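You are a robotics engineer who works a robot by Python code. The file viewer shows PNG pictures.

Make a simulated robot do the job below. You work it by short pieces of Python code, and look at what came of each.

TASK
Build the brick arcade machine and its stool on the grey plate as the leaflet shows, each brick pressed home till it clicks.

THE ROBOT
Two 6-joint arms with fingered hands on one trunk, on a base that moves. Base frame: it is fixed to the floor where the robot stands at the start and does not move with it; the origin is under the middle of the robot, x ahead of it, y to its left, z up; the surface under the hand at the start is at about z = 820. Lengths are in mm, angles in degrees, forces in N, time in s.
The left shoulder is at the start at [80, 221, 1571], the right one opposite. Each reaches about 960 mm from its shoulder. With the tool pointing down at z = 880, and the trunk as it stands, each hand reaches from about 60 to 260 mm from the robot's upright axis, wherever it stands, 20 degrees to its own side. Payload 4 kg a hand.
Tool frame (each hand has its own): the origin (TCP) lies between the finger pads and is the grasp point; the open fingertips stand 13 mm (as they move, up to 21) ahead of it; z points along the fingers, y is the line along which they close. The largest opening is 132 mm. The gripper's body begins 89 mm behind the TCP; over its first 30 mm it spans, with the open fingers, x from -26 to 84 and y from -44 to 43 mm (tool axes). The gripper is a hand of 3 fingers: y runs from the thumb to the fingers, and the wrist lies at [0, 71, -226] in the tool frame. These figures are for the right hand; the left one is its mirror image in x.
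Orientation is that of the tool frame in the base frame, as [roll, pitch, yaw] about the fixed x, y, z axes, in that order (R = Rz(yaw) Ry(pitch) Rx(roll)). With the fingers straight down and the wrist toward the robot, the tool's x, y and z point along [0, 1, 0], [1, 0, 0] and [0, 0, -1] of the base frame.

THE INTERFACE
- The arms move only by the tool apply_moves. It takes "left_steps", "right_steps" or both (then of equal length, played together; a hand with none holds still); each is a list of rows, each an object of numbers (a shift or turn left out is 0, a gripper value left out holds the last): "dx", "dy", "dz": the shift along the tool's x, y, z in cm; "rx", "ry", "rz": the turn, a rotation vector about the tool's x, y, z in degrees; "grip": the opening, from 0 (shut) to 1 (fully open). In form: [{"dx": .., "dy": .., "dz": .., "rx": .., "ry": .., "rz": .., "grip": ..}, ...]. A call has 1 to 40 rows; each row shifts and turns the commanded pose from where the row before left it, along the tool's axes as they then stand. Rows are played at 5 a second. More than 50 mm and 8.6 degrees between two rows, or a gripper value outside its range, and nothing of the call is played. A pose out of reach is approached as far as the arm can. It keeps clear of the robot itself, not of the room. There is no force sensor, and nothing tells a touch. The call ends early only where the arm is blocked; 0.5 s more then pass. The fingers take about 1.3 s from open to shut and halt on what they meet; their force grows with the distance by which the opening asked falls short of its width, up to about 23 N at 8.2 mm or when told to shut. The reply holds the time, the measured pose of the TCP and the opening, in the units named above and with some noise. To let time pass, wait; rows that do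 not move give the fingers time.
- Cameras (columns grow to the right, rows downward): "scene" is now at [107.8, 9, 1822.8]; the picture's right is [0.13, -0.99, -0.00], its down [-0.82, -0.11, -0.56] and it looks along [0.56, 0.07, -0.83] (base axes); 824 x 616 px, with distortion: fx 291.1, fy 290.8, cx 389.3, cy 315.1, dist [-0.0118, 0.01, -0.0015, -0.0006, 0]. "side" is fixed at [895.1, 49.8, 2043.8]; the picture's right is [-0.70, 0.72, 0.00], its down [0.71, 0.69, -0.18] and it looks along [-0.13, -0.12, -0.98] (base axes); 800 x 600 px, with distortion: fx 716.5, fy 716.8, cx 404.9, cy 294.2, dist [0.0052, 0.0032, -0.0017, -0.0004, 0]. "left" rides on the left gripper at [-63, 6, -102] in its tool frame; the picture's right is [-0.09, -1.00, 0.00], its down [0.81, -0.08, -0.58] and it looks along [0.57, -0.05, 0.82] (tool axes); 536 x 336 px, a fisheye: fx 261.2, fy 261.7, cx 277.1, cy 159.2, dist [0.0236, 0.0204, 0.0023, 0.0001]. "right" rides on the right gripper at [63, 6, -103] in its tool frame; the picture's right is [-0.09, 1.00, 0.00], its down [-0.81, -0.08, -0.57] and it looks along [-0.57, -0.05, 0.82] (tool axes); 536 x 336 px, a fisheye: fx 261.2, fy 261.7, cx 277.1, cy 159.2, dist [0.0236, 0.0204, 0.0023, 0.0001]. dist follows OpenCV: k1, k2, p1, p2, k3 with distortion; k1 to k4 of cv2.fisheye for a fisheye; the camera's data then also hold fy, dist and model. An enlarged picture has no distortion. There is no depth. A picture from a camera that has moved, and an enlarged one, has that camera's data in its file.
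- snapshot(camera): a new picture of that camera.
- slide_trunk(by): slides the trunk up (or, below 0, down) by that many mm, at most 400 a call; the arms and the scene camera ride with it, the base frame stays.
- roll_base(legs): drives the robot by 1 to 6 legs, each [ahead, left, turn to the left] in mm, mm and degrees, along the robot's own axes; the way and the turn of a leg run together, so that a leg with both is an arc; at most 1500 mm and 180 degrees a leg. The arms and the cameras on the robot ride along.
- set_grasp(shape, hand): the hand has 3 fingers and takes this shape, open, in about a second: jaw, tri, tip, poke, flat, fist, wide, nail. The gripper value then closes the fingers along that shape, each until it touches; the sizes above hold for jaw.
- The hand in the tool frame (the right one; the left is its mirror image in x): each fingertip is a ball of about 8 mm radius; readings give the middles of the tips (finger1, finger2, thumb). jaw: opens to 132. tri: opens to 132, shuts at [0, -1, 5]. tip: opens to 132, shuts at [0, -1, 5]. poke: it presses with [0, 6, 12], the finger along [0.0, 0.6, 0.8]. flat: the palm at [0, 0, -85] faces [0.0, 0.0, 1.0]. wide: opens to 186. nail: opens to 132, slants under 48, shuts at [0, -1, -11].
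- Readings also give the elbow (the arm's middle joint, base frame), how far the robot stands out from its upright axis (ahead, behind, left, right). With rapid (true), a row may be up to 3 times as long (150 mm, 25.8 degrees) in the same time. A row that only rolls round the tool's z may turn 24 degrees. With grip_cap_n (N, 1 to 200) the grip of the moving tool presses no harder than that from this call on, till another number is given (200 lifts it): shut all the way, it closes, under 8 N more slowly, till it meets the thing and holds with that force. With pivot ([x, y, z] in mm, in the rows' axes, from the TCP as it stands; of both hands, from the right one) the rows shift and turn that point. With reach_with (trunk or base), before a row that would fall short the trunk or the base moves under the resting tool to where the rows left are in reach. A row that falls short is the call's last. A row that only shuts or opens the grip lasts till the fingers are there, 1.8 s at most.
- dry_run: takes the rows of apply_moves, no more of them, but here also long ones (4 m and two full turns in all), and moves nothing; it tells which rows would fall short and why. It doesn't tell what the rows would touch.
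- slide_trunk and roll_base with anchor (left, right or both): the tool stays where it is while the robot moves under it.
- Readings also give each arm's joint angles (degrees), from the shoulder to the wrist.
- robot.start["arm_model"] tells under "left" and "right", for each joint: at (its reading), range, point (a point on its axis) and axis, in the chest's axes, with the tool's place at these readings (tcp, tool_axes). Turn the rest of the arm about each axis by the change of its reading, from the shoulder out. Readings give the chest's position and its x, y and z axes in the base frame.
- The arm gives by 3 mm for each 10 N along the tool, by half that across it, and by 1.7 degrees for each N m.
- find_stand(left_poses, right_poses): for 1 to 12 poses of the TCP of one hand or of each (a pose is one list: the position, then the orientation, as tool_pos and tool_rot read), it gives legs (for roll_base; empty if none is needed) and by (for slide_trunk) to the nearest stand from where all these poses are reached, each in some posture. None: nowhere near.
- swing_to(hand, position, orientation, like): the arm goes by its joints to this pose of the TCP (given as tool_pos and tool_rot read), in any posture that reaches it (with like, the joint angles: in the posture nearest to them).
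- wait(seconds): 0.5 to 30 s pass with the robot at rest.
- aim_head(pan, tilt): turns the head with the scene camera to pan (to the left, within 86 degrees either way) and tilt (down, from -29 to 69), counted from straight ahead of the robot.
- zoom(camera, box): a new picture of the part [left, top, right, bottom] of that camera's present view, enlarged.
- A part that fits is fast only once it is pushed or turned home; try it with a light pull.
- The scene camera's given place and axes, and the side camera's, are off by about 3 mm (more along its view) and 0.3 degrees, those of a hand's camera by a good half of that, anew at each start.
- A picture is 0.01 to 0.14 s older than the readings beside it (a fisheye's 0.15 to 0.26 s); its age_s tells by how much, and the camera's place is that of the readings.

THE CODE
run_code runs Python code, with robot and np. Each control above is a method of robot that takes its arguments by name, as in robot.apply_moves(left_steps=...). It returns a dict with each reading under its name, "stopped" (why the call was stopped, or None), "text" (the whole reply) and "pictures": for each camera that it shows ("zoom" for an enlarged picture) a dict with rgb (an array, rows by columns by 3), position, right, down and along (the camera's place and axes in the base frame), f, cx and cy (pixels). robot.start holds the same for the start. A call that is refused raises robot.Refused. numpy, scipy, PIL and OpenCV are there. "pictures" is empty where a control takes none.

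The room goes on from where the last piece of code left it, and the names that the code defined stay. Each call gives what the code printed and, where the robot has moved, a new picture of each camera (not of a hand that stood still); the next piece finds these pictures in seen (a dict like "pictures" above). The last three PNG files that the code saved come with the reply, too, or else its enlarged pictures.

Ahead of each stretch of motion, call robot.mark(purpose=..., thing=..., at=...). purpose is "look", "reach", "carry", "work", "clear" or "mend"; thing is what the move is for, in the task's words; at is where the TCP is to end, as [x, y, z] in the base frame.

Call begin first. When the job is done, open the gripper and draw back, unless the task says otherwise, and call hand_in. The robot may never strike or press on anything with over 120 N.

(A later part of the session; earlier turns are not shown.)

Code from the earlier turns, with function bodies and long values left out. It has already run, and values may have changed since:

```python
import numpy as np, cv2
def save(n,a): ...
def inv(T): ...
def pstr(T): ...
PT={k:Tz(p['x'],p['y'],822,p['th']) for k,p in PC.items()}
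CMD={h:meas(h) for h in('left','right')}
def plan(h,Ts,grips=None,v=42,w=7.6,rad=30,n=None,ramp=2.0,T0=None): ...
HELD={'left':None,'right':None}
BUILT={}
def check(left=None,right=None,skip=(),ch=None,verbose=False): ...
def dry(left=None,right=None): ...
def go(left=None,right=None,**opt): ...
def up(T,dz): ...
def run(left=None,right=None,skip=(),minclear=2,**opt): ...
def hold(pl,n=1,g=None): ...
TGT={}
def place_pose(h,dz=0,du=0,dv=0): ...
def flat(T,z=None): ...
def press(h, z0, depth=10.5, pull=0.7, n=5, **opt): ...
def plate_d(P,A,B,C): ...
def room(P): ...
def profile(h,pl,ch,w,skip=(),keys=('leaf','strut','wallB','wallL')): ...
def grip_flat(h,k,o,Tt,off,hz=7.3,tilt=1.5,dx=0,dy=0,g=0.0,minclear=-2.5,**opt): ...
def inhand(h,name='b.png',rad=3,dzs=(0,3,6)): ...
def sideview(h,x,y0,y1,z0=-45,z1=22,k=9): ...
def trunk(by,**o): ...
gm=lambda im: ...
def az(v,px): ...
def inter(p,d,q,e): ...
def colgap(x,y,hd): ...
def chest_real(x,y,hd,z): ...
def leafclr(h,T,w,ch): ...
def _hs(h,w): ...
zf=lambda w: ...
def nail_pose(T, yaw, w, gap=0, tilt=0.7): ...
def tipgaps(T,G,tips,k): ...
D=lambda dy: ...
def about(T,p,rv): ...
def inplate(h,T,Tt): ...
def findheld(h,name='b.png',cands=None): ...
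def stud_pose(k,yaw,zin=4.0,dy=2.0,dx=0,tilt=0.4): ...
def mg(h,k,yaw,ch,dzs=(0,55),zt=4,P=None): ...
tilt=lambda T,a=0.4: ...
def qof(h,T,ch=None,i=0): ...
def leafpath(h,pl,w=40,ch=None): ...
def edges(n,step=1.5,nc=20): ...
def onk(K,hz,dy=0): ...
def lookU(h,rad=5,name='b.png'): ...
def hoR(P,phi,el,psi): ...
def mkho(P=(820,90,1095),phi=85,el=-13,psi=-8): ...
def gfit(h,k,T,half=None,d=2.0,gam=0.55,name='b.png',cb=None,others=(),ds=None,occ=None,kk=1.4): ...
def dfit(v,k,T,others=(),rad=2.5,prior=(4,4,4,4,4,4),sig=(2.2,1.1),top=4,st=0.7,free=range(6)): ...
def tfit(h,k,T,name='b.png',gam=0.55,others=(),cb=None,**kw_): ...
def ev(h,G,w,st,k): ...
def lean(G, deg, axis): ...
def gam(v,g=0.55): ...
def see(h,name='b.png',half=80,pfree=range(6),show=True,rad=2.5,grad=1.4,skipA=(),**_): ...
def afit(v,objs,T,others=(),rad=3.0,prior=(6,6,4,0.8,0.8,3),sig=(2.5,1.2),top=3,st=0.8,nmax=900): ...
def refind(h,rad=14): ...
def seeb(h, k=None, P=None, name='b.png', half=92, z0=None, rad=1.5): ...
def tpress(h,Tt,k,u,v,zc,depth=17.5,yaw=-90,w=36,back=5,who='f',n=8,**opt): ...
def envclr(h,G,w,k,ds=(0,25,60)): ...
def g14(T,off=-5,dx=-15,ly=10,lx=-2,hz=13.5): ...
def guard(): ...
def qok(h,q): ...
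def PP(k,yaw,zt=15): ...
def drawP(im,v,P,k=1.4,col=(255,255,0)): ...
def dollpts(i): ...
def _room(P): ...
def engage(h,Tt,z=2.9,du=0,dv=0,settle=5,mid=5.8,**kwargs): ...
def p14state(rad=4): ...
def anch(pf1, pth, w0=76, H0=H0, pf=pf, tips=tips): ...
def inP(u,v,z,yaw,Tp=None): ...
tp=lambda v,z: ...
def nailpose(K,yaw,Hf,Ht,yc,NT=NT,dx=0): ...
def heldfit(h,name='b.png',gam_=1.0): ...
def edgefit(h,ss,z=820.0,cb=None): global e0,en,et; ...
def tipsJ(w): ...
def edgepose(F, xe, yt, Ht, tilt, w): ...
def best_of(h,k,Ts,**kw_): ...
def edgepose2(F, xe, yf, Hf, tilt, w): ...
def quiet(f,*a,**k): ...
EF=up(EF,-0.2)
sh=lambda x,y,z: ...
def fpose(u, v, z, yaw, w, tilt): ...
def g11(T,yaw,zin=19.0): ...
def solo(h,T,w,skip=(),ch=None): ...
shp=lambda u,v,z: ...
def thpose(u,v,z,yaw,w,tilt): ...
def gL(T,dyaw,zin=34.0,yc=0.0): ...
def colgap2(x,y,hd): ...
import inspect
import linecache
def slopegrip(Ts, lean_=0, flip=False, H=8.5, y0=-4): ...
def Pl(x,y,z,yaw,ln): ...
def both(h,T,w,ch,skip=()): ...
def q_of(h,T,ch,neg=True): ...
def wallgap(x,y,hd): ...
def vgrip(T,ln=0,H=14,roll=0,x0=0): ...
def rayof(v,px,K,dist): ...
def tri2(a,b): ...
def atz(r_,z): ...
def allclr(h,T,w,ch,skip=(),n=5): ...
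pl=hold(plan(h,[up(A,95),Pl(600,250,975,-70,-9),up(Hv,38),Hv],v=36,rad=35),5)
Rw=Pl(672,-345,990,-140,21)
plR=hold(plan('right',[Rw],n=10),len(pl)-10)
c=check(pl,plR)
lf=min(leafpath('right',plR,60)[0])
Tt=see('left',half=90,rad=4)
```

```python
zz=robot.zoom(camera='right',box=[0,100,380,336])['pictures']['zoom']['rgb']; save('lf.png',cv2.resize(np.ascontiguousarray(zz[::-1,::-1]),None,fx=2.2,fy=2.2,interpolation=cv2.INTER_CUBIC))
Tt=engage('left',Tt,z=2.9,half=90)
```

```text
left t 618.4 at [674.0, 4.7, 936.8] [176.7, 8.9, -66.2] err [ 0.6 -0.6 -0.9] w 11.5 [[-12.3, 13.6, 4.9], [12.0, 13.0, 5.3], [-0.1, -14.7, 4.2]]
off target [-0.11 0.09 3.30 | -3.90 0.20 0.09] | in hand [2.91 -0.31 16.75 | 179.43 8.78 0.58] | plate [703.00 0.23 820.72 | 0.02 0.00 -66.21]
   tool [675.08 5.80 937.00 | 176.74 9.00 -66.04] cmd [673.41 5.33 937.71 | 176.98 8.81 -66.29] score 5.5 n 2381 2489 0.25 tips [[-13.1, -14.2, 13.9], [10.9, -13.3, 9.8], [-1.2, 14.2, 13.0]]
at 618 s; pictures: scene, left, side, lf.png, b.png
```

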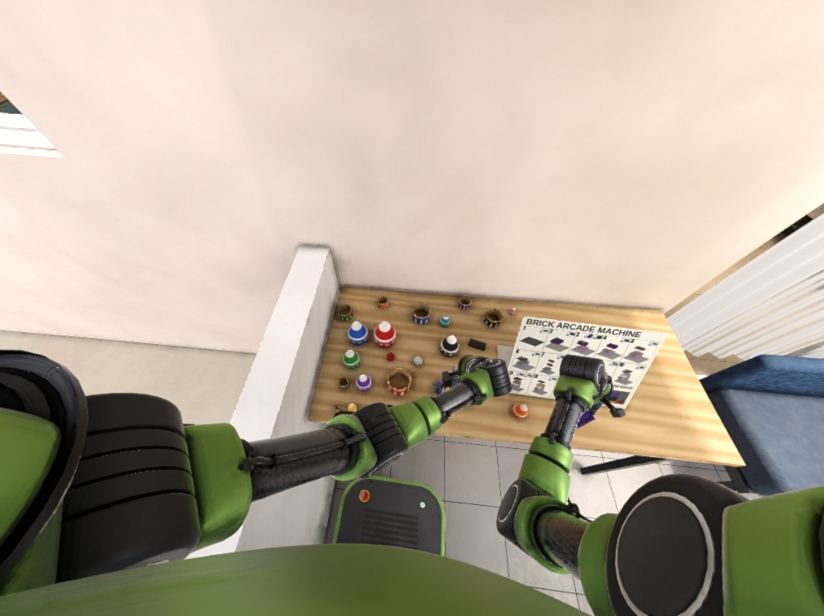

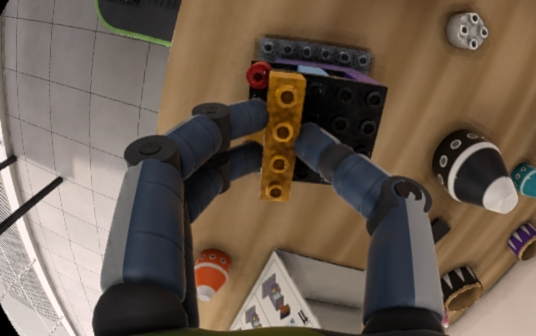

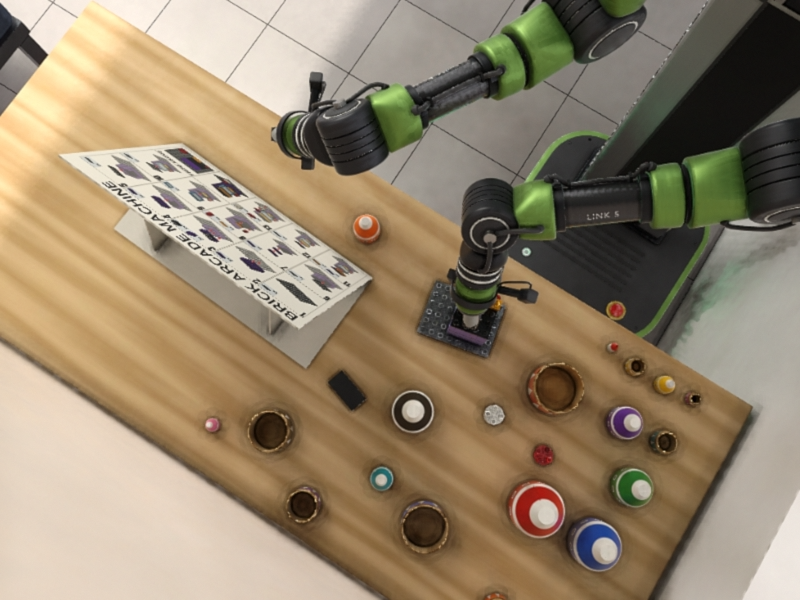

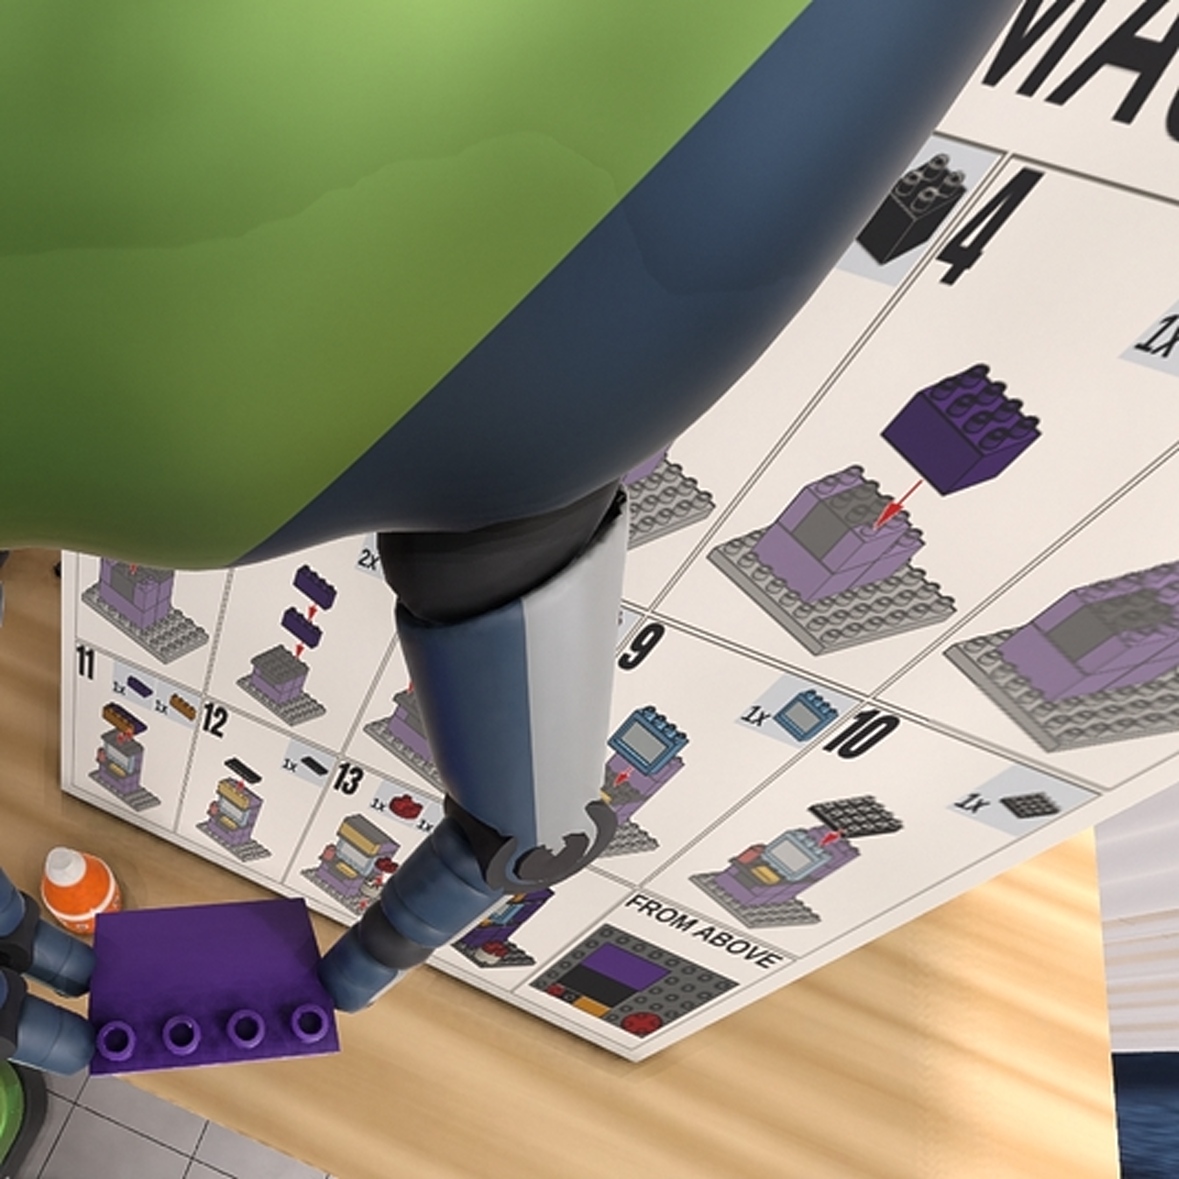

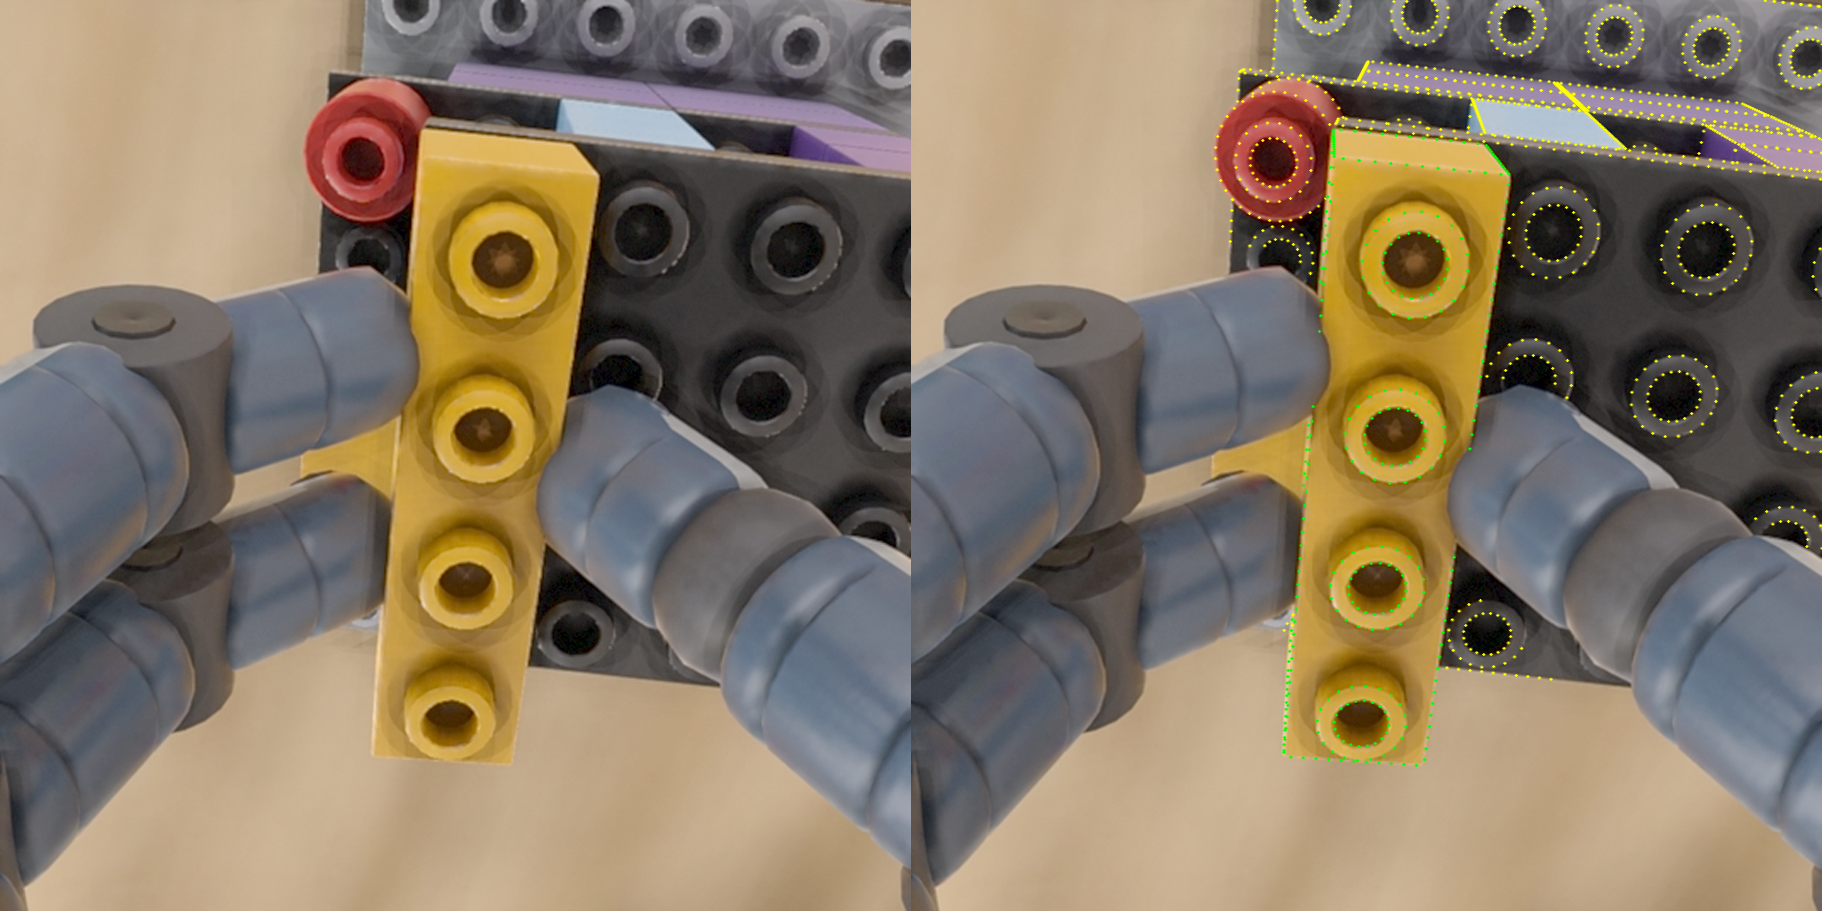

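```python
h='left'; CMD[h]=up(Tt,-0.3); PT['plate']=flat(PT['plate'],PT['plate'][2,3])
P3=place_pose(h,3.0)
r=go(left=[(T,0.0) for T,g in hold(plan(h,[P3],n=3,ramp=1),4)],grip_cap_n=21)
Tt=see(h,half=90,rad=1.5)
```

```text
left t 619.9 at [672.4, 4.7, 936.8] [-179.2, 8.6, -65.6] err [-1.6 -0.6  0.1] w 12.0 [[-12.3, 12.8, 4.1], [12.0, 13.0, 5.3], [-0.6, -13.3, 4.6]]
off target [-0.15 -0.12 3.28 | 0.44 0.15 0.08] | in hand [2.87 0.10 16.24 | 179.78 8.42 0.46] | plate [702.68 0.10 820.47 | 0.11 -0.05 -66.14]
   tool [673.57 5.45 936.17 | -179.16 8.52 -65.49] cmd [673.99 5.27 936.72 | -179.33 8.78 -65.53] score 5.88 n 2546 2688 0.25 tips [[-13.1, -12.9, 14.2], [10.7, -12.9, 9.4], [-1.8, 13.3, 12.1]]
at 620 s; pictures: scene, left, side, b.png
```

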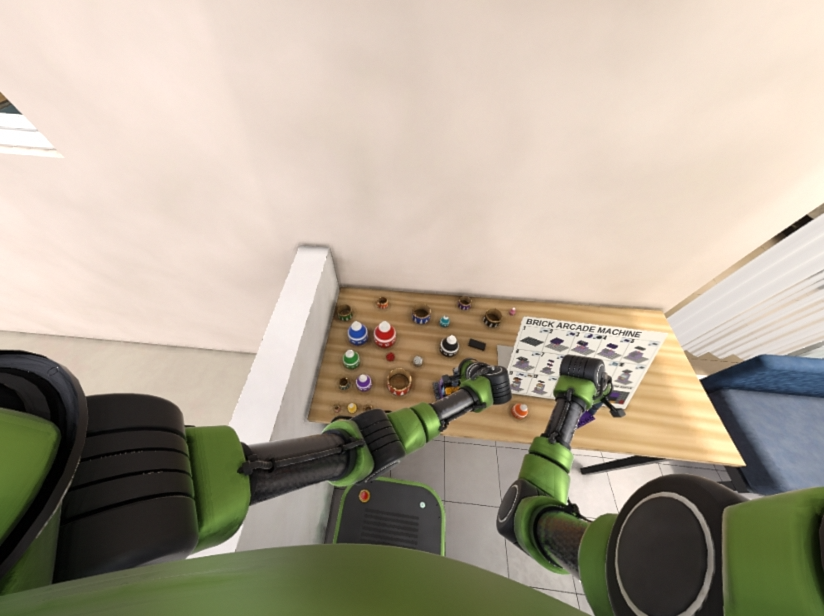

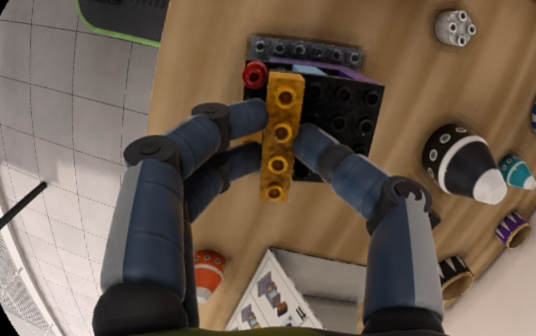

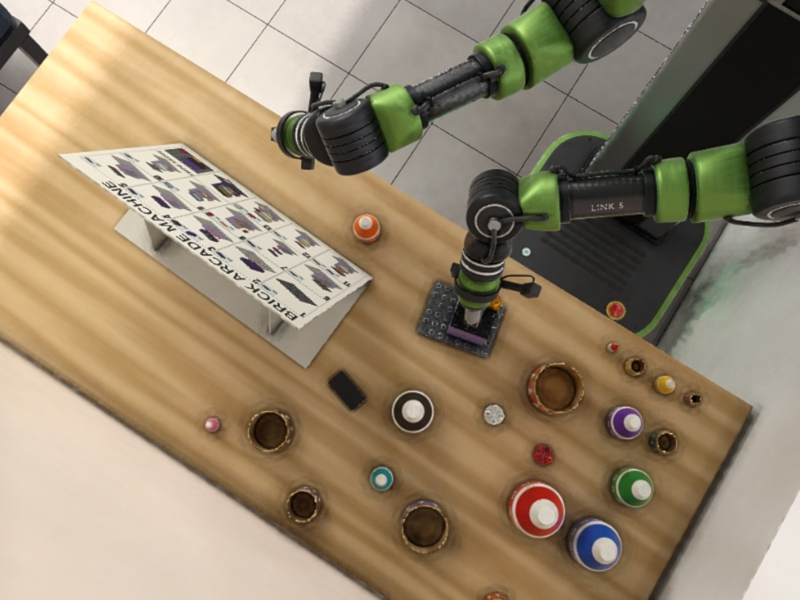

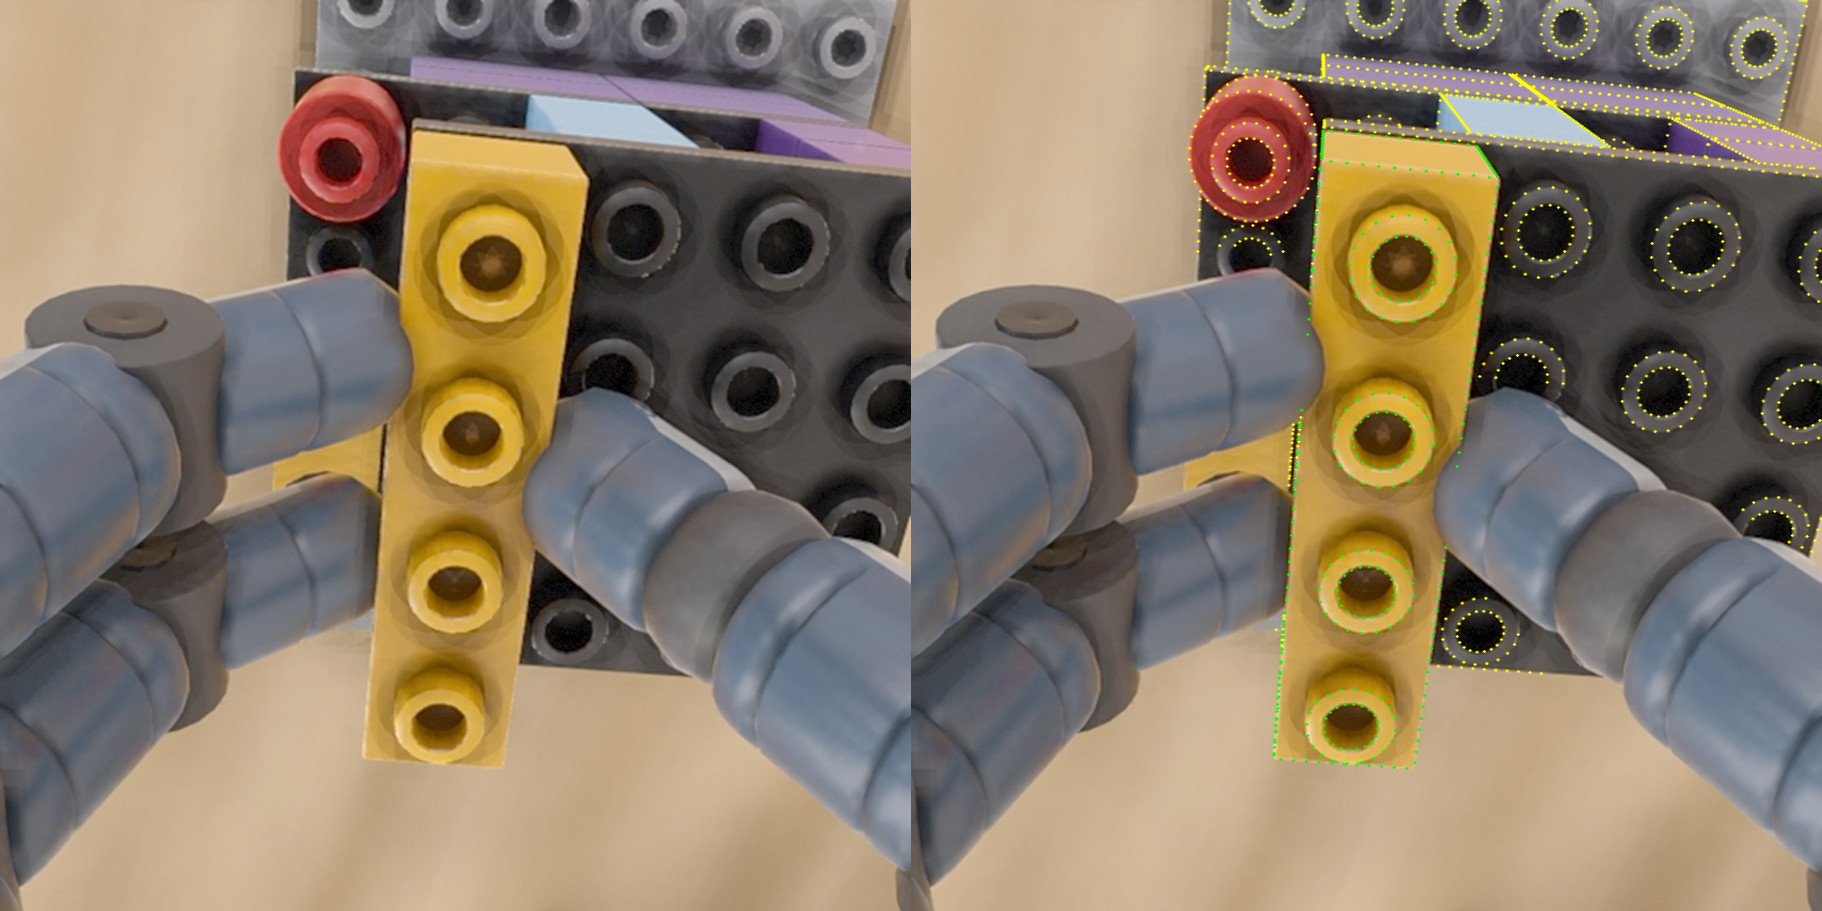

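```python
CMD[h]=up(Tt,-0.5)
r=press(h,2.8,depth=9.5)
Tt=see(h,half=90,rad=1.5)
```

```text
left t 623.0 at [673.9, 6.6, 933.9] [-179.3, 8.5, -65.5] err [0.3 1.2 0.3] w 12.1 [[-12.3, 14.8, 4.6], [11.9, 14.6, 5.2], [-0.2, -13.1, 3.3]]
off target [-0.14 -0.02 0.19 | 0.09 0.08 0.02] | in hand [2.90 0.50 16.30 | -179.87 8.54 0.58] | plate [702.14 0.05 822.11 | 0.53 0.03 -66.24]
   tool [673.00 5.25 934.63 | -179.41 8.65 -65.57] cmd [673.57 5.45 933.57 | -179.16 8.52 -65.49] score 5.58 n 2477 2594 0.25 tips [[-13.1, -14.4, 13.8], [10.7, -14.0, 9.6], [-1.3, 13.6, 13.3]]
at 623 s; pictures: scene, left, side, b.png
```

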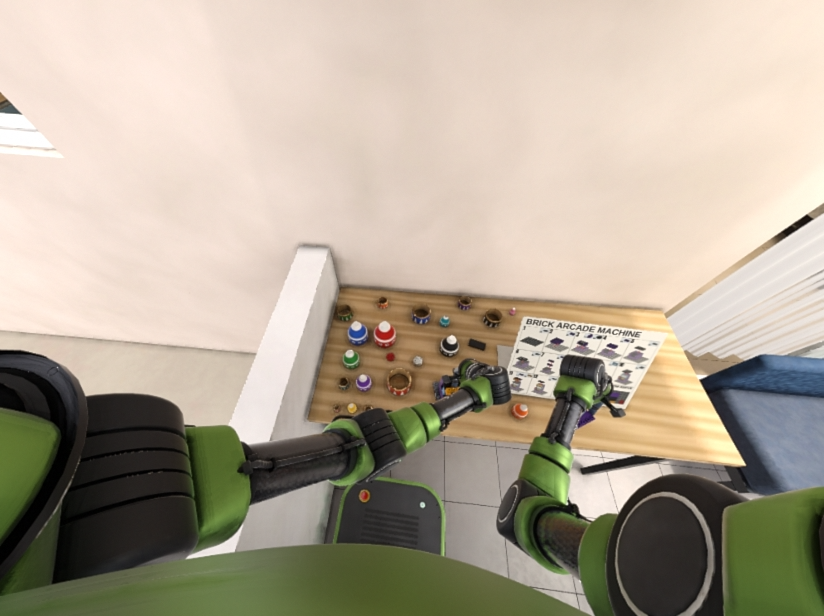

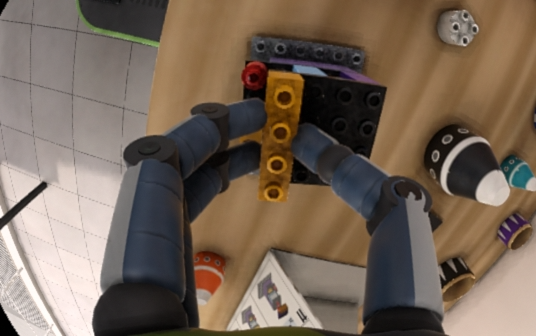

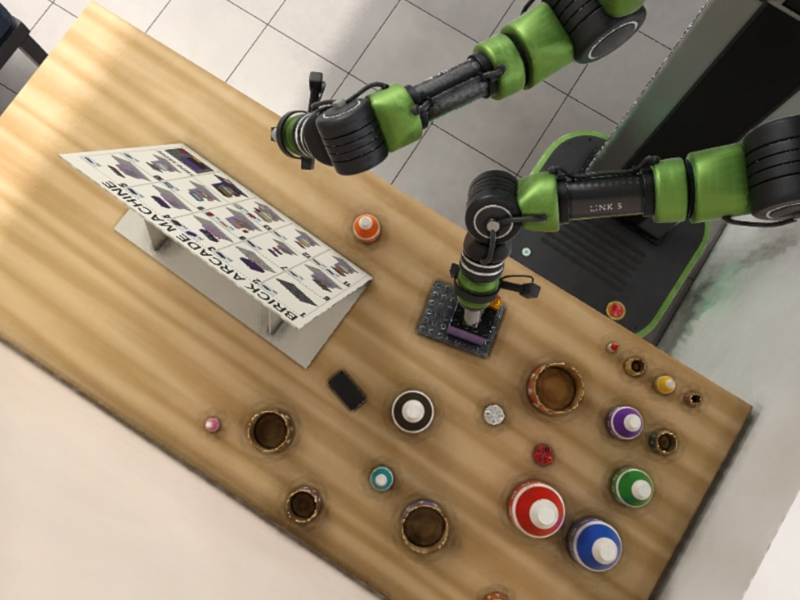

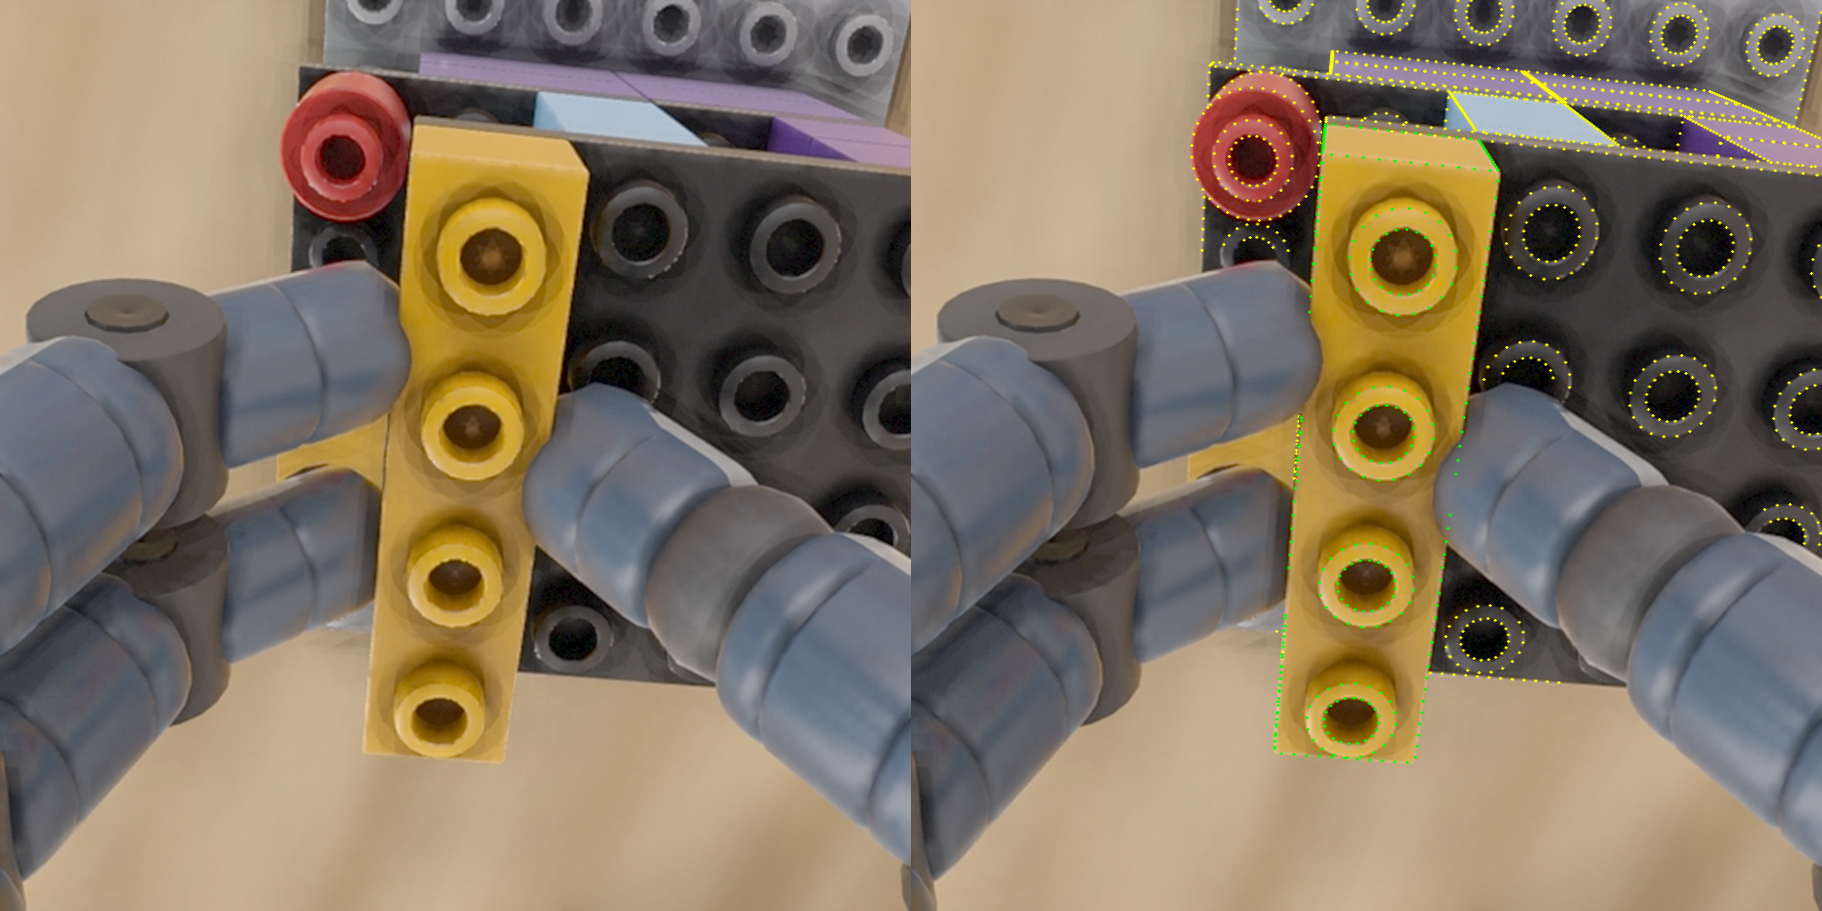

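```python
out=[]
for n in range(100,305):
    e=linecache.cache.get('code%d'%n)
    if e:
        s=''.join(e[2])
        if 'grip_cap_n' in s or 'set_grasp' in s:
            L=[l.strip()[:210] for l in e[2] if 'grip_cap_n' in l or 'set_grasp' in l or 'mark(' in l and 'thing' in l and False]
            out.append('%d: '%n+' || '.join(L))
print('\n'.join(out)[:14000])
```

```text
102: r=upd(robot.set_grasp(shape='nail',hand='right')); GRIP['right']=1.0
104: r=go(right=[(G,None),(G,0.0),(G,None),(G,None)],grip_cap_n=4)
107: r=go(right=[(up(C,4),None),(up(C,14),60/132)]+plan('right',[up(C,59)],n=3,ramp=1,T0=up(C,14)),grip_cap_n=200) || r=upd(robot.set_grasp(shape='jaw',hand='right')); GRIP['right']=1.0
122: r=go(right=[(G,None),(G,None),(G,54/132),(G,None),(G,None)],grip_cap_n=2)
127: r=go(left=pl,grip_cap_n=5)
130: r=go(left=[(G,None),(G,0.0),(G,None),(G,None)],grip_cap_n=5)
132: r=go(left=[(C,51/132)]+hold(plan('left',[G1],n=3,ramp=1),3),grip_cap_n=200)
133: r=run(left=[(C,40/132),(C,None)]+hold([(T,None) for T in W],5),skip=('k34',),minclear=2,grip_cap_n=4)
136: r=go(left=[(G,None),(G,None),(G,34/132),(G,None),(G,None)],grip_cap_n=3)
138: r=run(left=[(C,49/132)]+hold(plan('left',[T1,G],n=4,ramp=1.2,rad=3),5),skip=('k34',),minclear=2,grip_cap_n=14)
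139: r=go(left=[(C,30/132),(C,None),(C,None),(C,None),(C,None)],grip_cap_n=14)
141: r=go(left=[(C,0.0),(C,None),(C,None),(C,None)],grip_cap_n=8)
142: r=upd(robot.set_grasp(shape='nail',hand='right')); GRIP['right']=1.0; SHAPE['right']='nail' || r=go(right=[(H,50/132)]+hold(plan('right',[up(G,16)],n=4,ramp=1.5),5),grip_cap_n=200)
143: r=go(right=[(G,30/132),(G,None),(G,None),(G,None)],grip_cap_n=8)
144: r=go(right=[(G,None),(G,None),(G,30/132),(G,None),(G,None)],grip_cap_n=8)
150: r=go(left=hold(plan('left',[up(G,30)],n=4,ramp=1.5),4),grip_cap_n=200)
161: upd(robot.set_grasp(shape='jaw',hand='right')); GRIP['right']=1.0; SHAPE['right']='jaw'
165: r=run(right=pl,skip=('ktiU',),grip_cap_n=12)
167: r=go(right=[(C,0.0),(C,None)],grip_cap_n=12)
170: upd(robot.set_grasp(shape='jaw',hand='left')); GRIP['left']=1.0; SHAPE['left']='jaw'
175: r=go(left=[(TLg,72/132),(TLg,None),(TLg,None),(TLg,0.0),(TLg,None)],grip_cap_n=12)
183: r=go(right=[(G,70/132),(G,None),(G,0.0),(G,None)],grip_cap_n=9)
195: r=go(left=[(C,0.0),(C,None)],grip_cap_n=12); o,Tt=tfit('left','k34',PT['k34'],rad=2.1,name=None)
210: press('right',2.9,depth=8.5,pull=0.3,grip_cap_n=20); Tt=see('right',rad=2,half=85); seat('p14R')
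215: r=go(right=pl,grip_cap_n=2); PT['plate']=Tn
217: r=go(right=hold(pl,3),grip_cap_n=200); Tt,T_=p14state()
221: r=go(right=pl,grip_cap_n=8); PT['plate']=Tn; Tt=seeb('right',P=(-16,0,45),rad=4,half=105)
222: r=run(right=pl,minclear=0,grip_cap_n=200); Tt,T_=p14state(2)
226: r=go(left=[(Ga,19/132),(G,None),(G,None),(G,0.0),(G,None)],grip_cap_n=14)
229: r=go(left=pl,grip_cap_n=21); Tt=see('left',rad=3.5,half=85,grad=2.1); seat('p14L')
230: upd(robot.set_grasp(shape='nail',hand='left')); GRIP['left']=1.0; SHAPE['left']='nail'
232: r=go(left=[(C,None),(C,0.0),(C,None)],grip_cap_n=10); o,Tt=tfit('left','otile',PT['otile'],rad=2.8,gam=1.0,prior=(4,4,3,3,1,4))
234: r=go(left=[(C,0.0),(C,None)],grip_cap_n=10); o,Tt=tfit('left','otile',PT['otile'],rad=2.8,gam=1.0,prior=(4,4,3,3,1,4))
239: if 'grip_cap_n' in src or 'set_grasp' in src: || ls=[l.strip()[:230] for l in src.split('\n') if 'grip_cap_n' in l or 'set_grasp' in l]
246: upd(robot.set_grasp(shape='jaw',hand='left')); GRIP['left']=1.0; SHAPE['left']='jaw'
249: r=go(left=[(C,None),(C,None),(C,None),(C,0.0),(C,None),(C,None)],grip_cap_n=4)
250: r=go(left=hold(plan('left',[C2],n=4,ramp=1),6),grip_cap_n=2)
251: r=go(left=[(C,17/132),(C1,None),(C1,None),(C1,None),(C1,None)],grip_cap_n=2)
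252: r=go(left=[(C2,None),(C2,None),(C2,13/132),(C2,None),(C2,None),(C2,None)],grip_cap_n=2)
259: r=run(left=pl,grip_cap_n=200); print(r['left_joint angles'])
261: r=go(left=[(C,None),(C,None),(C,0.0)]+[(C,None)]*5,grip_cap_n=4)
262: r=go(left=hold(plan('left',[C],n=3,ramp=1),6),grip_cap_n=5)
264: r=go(left=pl,grip_cap_n=1)
265: r=go(left=hold(plan('left',[C],n=3,ramp=1),2)+[(C,0.0),(C,None),(C,None)],grip_cap_n=1)
266: r=go(left=[(sh(4,0.5),19/132),(sh(5.5,1.2),None)]+[(sh(5.5,1.2),None)]*5,grip_cap_n=200)
267: r=go(left=hold(plan('left',[Gb],n=3,ramp=1),2)+[(Gb,12.5/132),(Gb,None),(Gb,None),(Gb,None)],grip_cap_n=2.5)
272: r=run(left=pl,skip=('otile',),grip_cap_n=200)
273: r=go(left=pl+[(G2,13.3/132),(G2,None)],grip_cap_n=2)
277: r=go(left=[(C,22/132)],grip_cap_n=200); seated('left')
281: r=go(left=pl,grip_cap_n=5); o,Tt=tfit('left','r11',K,rad=2.8,gam=0.8,prior=(4,4,3,2,2,0.1))
286: r=go(left=[(C,17/132)],grip_cap_n=200); seated('left')
292: r=go(right=pl,grip_cap_n=7); o,Tt=tfit('right','win',K,rad=2.8,gam=1.0,prior=(4,4,3,2,2,3))
295: r=go(right=[(up(C,-0.3),70/132)],grip_cap_n=200); seated('right')
302: upd(robot.set_grasp(shape='nail',hand='right')); GRIP['right']=1.0; SHAPE['right']='nail'
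303: r=run(right=pl,grip_cap_n=200); print(r['right_joint angles'],r['chest position'])
at 623 s; pictures: none, as the robot has not moved
```

```python
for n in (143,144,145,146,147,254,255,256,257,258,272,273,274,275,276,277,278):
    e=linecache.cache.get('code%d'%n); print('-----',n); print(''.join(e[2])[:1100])
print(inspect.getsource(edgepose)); print(pstr(EF))
```

```text
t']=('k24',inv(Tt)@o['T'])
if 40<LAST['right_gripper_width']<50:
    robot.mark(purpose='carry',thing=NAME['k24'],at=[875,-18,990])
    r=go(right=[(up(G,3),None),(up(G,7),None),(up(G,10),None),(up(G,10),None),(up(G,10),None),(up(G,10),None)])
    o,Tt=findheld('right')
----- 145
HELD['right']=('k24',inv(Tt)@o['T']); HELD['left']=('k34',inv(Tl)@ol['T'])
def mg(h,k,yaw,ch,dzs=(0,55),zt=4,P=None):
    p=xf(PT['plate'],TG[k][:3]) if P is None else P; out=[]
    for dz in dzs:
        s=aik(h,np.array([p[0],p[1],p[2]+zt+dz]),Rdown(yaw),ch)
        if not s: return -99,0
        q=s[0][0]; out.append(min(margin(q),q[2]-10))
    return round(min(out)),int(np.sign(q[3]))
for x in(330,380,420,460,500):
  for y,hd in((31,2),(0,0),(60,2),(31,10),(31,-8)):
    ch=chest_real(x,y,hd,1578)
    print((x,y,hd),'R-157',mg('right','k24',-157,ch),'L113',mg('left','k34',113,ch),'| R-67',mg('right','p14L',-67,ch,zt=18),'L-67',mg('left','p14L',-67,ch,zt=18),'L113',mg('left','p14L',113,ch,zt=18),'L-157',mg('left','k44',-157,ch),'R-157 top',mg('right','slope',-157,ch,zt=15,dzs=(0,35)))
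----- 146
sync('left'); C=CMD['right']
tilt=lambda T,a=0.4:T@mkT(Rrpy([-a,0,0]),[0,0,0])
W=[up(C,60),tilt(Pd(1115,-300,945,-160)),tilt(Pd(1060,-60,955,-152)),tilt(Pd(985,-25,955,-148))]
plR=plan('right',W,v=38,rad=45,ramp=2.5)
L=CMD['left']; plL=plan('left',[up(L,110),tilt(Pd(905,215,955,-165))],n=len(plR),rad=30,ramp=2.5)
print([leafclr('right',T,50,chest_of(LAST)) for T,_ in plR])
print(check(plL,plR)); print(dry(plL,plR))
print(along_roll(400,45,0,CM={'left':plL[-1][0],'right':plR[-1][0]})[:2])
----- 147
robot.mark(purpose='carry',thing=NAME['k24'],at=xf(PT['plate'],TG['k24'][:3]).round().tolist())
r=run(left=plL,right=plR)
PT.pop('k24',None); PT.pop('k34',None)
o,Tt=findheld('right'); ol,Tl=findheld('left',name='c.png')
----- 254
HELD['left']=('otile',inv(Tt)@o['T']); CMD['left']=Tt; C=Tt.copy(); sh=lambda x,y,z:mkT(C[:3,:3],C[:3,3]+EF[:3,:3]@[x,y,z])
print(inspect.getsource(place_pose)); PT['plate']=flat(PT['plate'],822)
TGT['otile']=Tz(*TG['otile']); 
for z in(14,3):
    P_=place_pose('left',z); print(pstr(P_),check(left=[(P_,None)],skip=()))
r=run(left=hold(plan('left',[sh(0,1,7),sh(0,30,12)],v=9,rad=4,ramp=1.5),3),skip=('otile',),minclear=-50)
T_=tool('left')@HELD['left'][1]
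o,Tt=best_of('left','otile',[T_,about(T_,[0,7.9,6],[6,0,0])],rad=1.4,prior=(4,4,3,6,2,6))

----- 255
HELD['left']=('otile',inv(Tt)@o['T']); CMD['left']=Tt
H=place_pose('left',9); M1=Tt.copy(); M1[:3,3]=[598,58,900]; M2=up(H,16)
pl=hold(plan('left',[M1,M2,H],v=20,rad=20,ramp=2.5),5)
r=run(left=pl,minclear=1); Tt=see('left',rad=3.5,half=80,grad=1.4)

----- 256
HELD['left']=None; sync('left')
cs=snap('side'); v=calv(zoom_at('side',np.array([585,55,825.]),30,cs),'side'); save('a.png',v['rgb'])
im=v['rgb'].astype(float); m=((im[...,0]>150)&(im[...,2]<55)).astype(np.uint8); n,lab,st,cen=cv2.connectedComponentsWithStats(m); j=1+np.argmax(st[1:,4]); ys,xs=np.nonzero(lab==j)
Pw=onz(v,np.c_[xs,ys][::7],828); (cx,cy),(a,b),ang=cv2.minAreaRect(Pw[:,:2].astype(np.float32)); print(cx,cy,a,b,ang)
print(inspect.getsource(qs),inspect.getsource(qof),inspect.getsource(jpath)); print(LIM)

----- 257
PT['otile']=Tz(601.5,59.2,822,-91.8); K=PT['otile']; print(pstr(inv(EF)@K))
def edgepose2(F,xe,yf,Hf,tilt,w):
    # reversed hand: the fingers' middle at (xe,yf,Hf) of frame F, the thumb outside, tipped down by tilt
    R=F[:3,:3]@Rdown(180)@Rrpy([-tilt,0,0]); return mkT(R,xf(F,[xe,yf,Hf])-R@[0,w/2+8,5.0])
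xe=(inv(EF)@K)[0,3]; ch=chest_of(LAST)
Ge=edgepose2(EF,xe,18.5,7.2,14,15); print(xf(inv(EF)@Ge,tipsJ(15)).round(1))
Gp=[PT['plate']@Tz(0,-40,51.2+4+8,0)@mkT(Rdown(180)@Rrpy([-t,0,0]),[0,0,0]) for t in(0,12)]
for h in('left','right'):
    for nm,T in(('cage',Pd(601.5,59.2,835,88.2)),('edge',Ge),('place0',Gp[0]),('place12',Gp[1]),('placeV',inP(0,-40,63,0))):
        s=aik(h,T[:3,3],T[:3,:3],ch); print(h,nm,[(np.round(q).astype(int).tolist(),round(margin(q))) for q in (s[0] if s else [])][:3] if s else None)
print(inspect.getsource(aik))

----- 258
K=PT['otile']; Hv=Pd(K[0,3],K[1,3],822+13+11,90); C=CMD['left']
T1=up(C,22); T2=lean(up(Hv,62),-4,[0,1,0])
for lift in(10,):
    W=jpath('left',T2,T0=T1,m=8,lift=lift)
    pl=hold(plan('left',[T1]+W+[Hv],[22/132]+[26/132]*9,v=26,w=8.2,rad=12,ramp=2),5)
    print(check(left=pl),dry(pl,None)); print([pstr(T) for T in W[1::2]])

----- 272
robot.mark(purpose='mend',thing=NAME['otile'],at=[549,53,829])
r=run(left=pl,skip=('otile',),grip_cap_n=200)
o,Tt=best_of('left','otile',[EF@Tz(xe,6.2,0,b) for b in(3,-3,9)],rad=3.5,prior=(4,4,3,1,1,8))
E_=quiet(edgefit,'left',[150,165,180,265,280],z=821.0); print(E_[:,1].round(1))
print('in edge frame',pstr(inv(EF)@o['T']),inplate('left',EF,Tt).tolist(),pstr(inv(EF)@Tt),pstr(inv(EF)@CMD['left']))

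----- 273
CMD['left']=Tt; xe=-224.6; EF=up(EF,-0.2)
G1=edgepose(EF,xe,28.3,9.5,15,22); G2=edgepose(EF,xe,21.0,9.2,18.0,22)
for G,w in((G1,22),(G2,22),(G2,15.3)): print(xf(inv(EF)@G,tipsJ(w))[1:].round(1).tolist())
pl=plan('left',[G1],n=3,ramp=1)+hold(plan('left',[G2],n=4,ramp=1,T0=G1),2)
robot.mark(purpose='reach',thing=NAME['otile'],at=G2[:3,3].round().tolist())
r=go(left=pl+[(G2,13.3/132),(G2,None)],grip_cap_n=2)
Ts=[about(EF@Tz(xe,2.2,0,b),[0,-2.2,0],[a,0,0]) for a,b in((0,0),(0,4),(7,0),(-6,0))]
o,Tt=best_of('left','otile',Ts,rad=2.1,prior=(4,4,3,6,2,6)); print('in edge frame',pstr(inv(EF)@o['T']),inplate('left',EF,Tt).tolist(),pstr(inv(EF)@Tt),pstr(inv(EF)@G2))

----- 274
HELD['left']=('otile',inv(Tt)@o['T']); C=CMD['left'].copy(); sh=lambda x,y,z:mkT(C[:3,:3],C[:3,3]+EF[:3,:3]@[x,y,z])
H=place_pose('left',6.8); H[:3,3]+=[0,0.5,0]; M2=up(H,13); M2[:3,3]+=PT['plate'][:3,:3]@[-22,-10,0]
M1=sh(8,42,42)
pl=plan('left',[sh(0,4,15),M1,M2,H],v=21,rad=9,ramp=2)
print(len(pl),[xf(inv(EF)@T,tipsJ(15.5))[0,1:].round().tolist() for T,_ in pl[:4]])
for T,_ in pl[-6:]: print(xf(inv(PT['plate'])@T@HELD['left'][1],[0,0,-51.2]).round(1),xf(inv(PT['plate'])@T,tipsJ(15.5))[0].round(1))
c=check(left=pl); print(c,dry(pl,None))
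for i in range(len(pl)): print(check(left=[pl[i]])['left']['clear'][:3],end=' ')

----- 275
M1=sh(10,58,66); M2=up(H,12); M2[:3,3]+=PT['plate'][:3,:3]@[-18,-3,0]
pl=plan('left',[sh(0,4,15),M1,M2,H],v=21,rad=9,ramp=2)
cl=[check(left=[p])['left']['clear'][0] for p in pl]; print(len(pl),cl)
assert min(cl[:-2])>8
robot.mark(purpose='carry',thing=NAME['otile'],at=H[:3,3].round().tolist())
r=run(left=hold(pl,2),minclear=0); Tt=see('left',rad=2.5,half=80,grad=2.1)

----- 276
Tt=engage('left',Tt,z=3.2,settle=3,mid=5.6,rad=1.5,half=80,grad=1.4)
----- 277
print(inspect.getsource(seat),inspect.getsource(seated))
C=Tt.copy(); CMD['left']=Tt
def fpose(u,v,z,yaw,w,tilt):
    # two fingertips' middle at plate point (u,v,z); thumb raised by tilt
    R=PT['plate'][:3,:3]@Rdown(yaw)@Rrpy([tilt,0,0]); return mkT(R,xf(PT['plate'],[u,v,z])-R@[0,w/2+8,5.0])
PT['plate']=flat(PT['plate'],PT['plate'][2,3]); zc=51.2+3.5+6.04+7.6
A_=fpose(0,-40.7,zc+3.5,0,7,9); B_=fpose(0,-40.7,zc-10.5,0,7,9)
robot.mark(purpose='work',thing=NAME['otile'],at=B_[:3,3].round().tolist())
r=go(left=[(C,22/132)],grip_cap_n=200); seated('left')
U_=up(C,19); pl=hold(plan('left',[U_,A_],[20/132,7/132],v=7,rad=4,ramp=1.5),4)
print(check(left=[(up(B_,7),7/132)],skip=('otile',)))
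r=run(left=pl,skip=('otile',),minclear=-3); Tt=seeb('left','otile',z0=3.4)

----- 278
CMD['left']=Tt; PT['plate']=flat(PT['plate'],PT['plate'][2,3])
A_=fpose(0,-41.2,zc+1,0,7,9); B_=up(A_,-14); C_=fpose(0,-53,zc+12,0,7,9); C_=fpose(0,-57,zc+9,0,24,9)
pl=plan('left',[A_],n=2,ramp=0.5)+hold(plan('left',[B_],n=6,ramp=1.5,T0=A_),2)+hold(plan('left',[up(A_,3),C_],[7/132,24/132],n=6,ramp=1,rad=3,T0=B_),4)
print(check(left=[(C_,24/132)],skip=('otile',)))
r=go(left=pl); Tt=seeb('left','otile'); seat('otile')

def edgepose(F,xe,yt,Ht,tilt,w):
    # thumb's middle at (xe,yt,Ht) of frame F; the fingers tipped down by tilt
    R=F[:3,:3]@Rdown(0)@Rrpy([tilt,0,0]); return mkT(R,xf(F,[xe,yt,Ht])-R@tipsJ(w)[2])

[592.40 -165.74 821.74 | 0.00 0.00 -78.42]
at 623 s; pictures: none, as the robot has not moved
```

```python
PT['plate']=flat(PT['plate'],822); BUILT['o14']=TGT['o14']; sv=HELD['left']; HELD['left']=None
o,TtR=findheld('right'); HELD['right']=('slope',inv(TtR)@o['T'])
HvR=place_pose('right',13,0,2.5); print(pstr(HvR))
C=up(CMD['left'],-0.7)
for park in [Pl(570,290,985,-68,-4),Pl(560,260,985,-66,-4),Pl(600,310,990,-66,0)]:
    plL=plan('left',[up(C,42),park],grips=[None,38/132],v=38,rad=30,T0=C); nL=len(plL)
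    plR=plan('right',[Pl(680,-140,992,-150,21),up(HvR,40),HvR],v=32,rad=30)
    n=max(nL,len(plR)+3); plL=hold(plL,n-nL+5); plR=hold([(CMD['right'],None)]*(n-len(plR))+plR,5)
    print(pstr(park),n,check(plL,plR),min(leafpath('right',plR,60)[0]))
HELD['left']=sv; del BUILT['o14']
```

```text
in hand [-9.19 1.02 15.01 | -158.63 0.40 -90.17] was [-8.97 1.17 14.97 | -158.77 0.25 -90.23] world [678.77 -340.80 972.92 | 0.29 -0.28 -49.45] 388 388 0.01
[[-36.9, -16.2, 17.8], [-37.1, 6.3, 8.4], [39.3, -5.3, 13.3]]
[702.92 16.68 948.32 | 179.66 -21.37 -156.42]
[570.00 290.00 985.00 | 180.00 4.00 -68.00] 18 {'left': {'n': 23, 'clear': (-8.0, 'o14', 'fing', 0), 'margin': (30, 10), 'jump': 11, 'q': [-23, -16, 111, -27, -65, -142]}, 'right': {'n': 23, 'clear': (2.5, 'o14', 'held', 17), 'margin': (8, 14), 'jump': 7, 'q': [-18, 20, 61, -39, -103, -94]}, 'arms': 65} 111
[560.00 260.00 985.00 | 180.00 4.00 -66.00] 18 {'left': {'n': 23, 'clear': (-8.4, 'o14', 'fing', 0), 'margin': (35, 2), 'jump': 11, 'q': [-29, -15, 111, -31, -69, -133]}, 'right': {'n': 23, 'clear': (2.5, 'o14', 'held', 17), 'margin': (8, 14), 'jump': 7, 'q': [-18, 20, 61, -39, -103, -94]}, 'arms': 64} 111
[600.00 310.00 990.00 | 180.00 0.00 -66.00] 18 {'left': {'n': 23, 'clear': (-8.4, 'o14', 'fing', 0), 'margin': (26, 11), 'jump': 11, 'q': [-16, -13, 109, -21, -62, -146]}, 'right': {'n': 23, 'clear': (2.5, 'o14', 'held', 17), 'margin': (8, 14), 'jump': 7, 'q': [-18, 20, 61, -39, -103, -94]}, 'arms': 64} 111
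at 623 s; pictures: b.png
```

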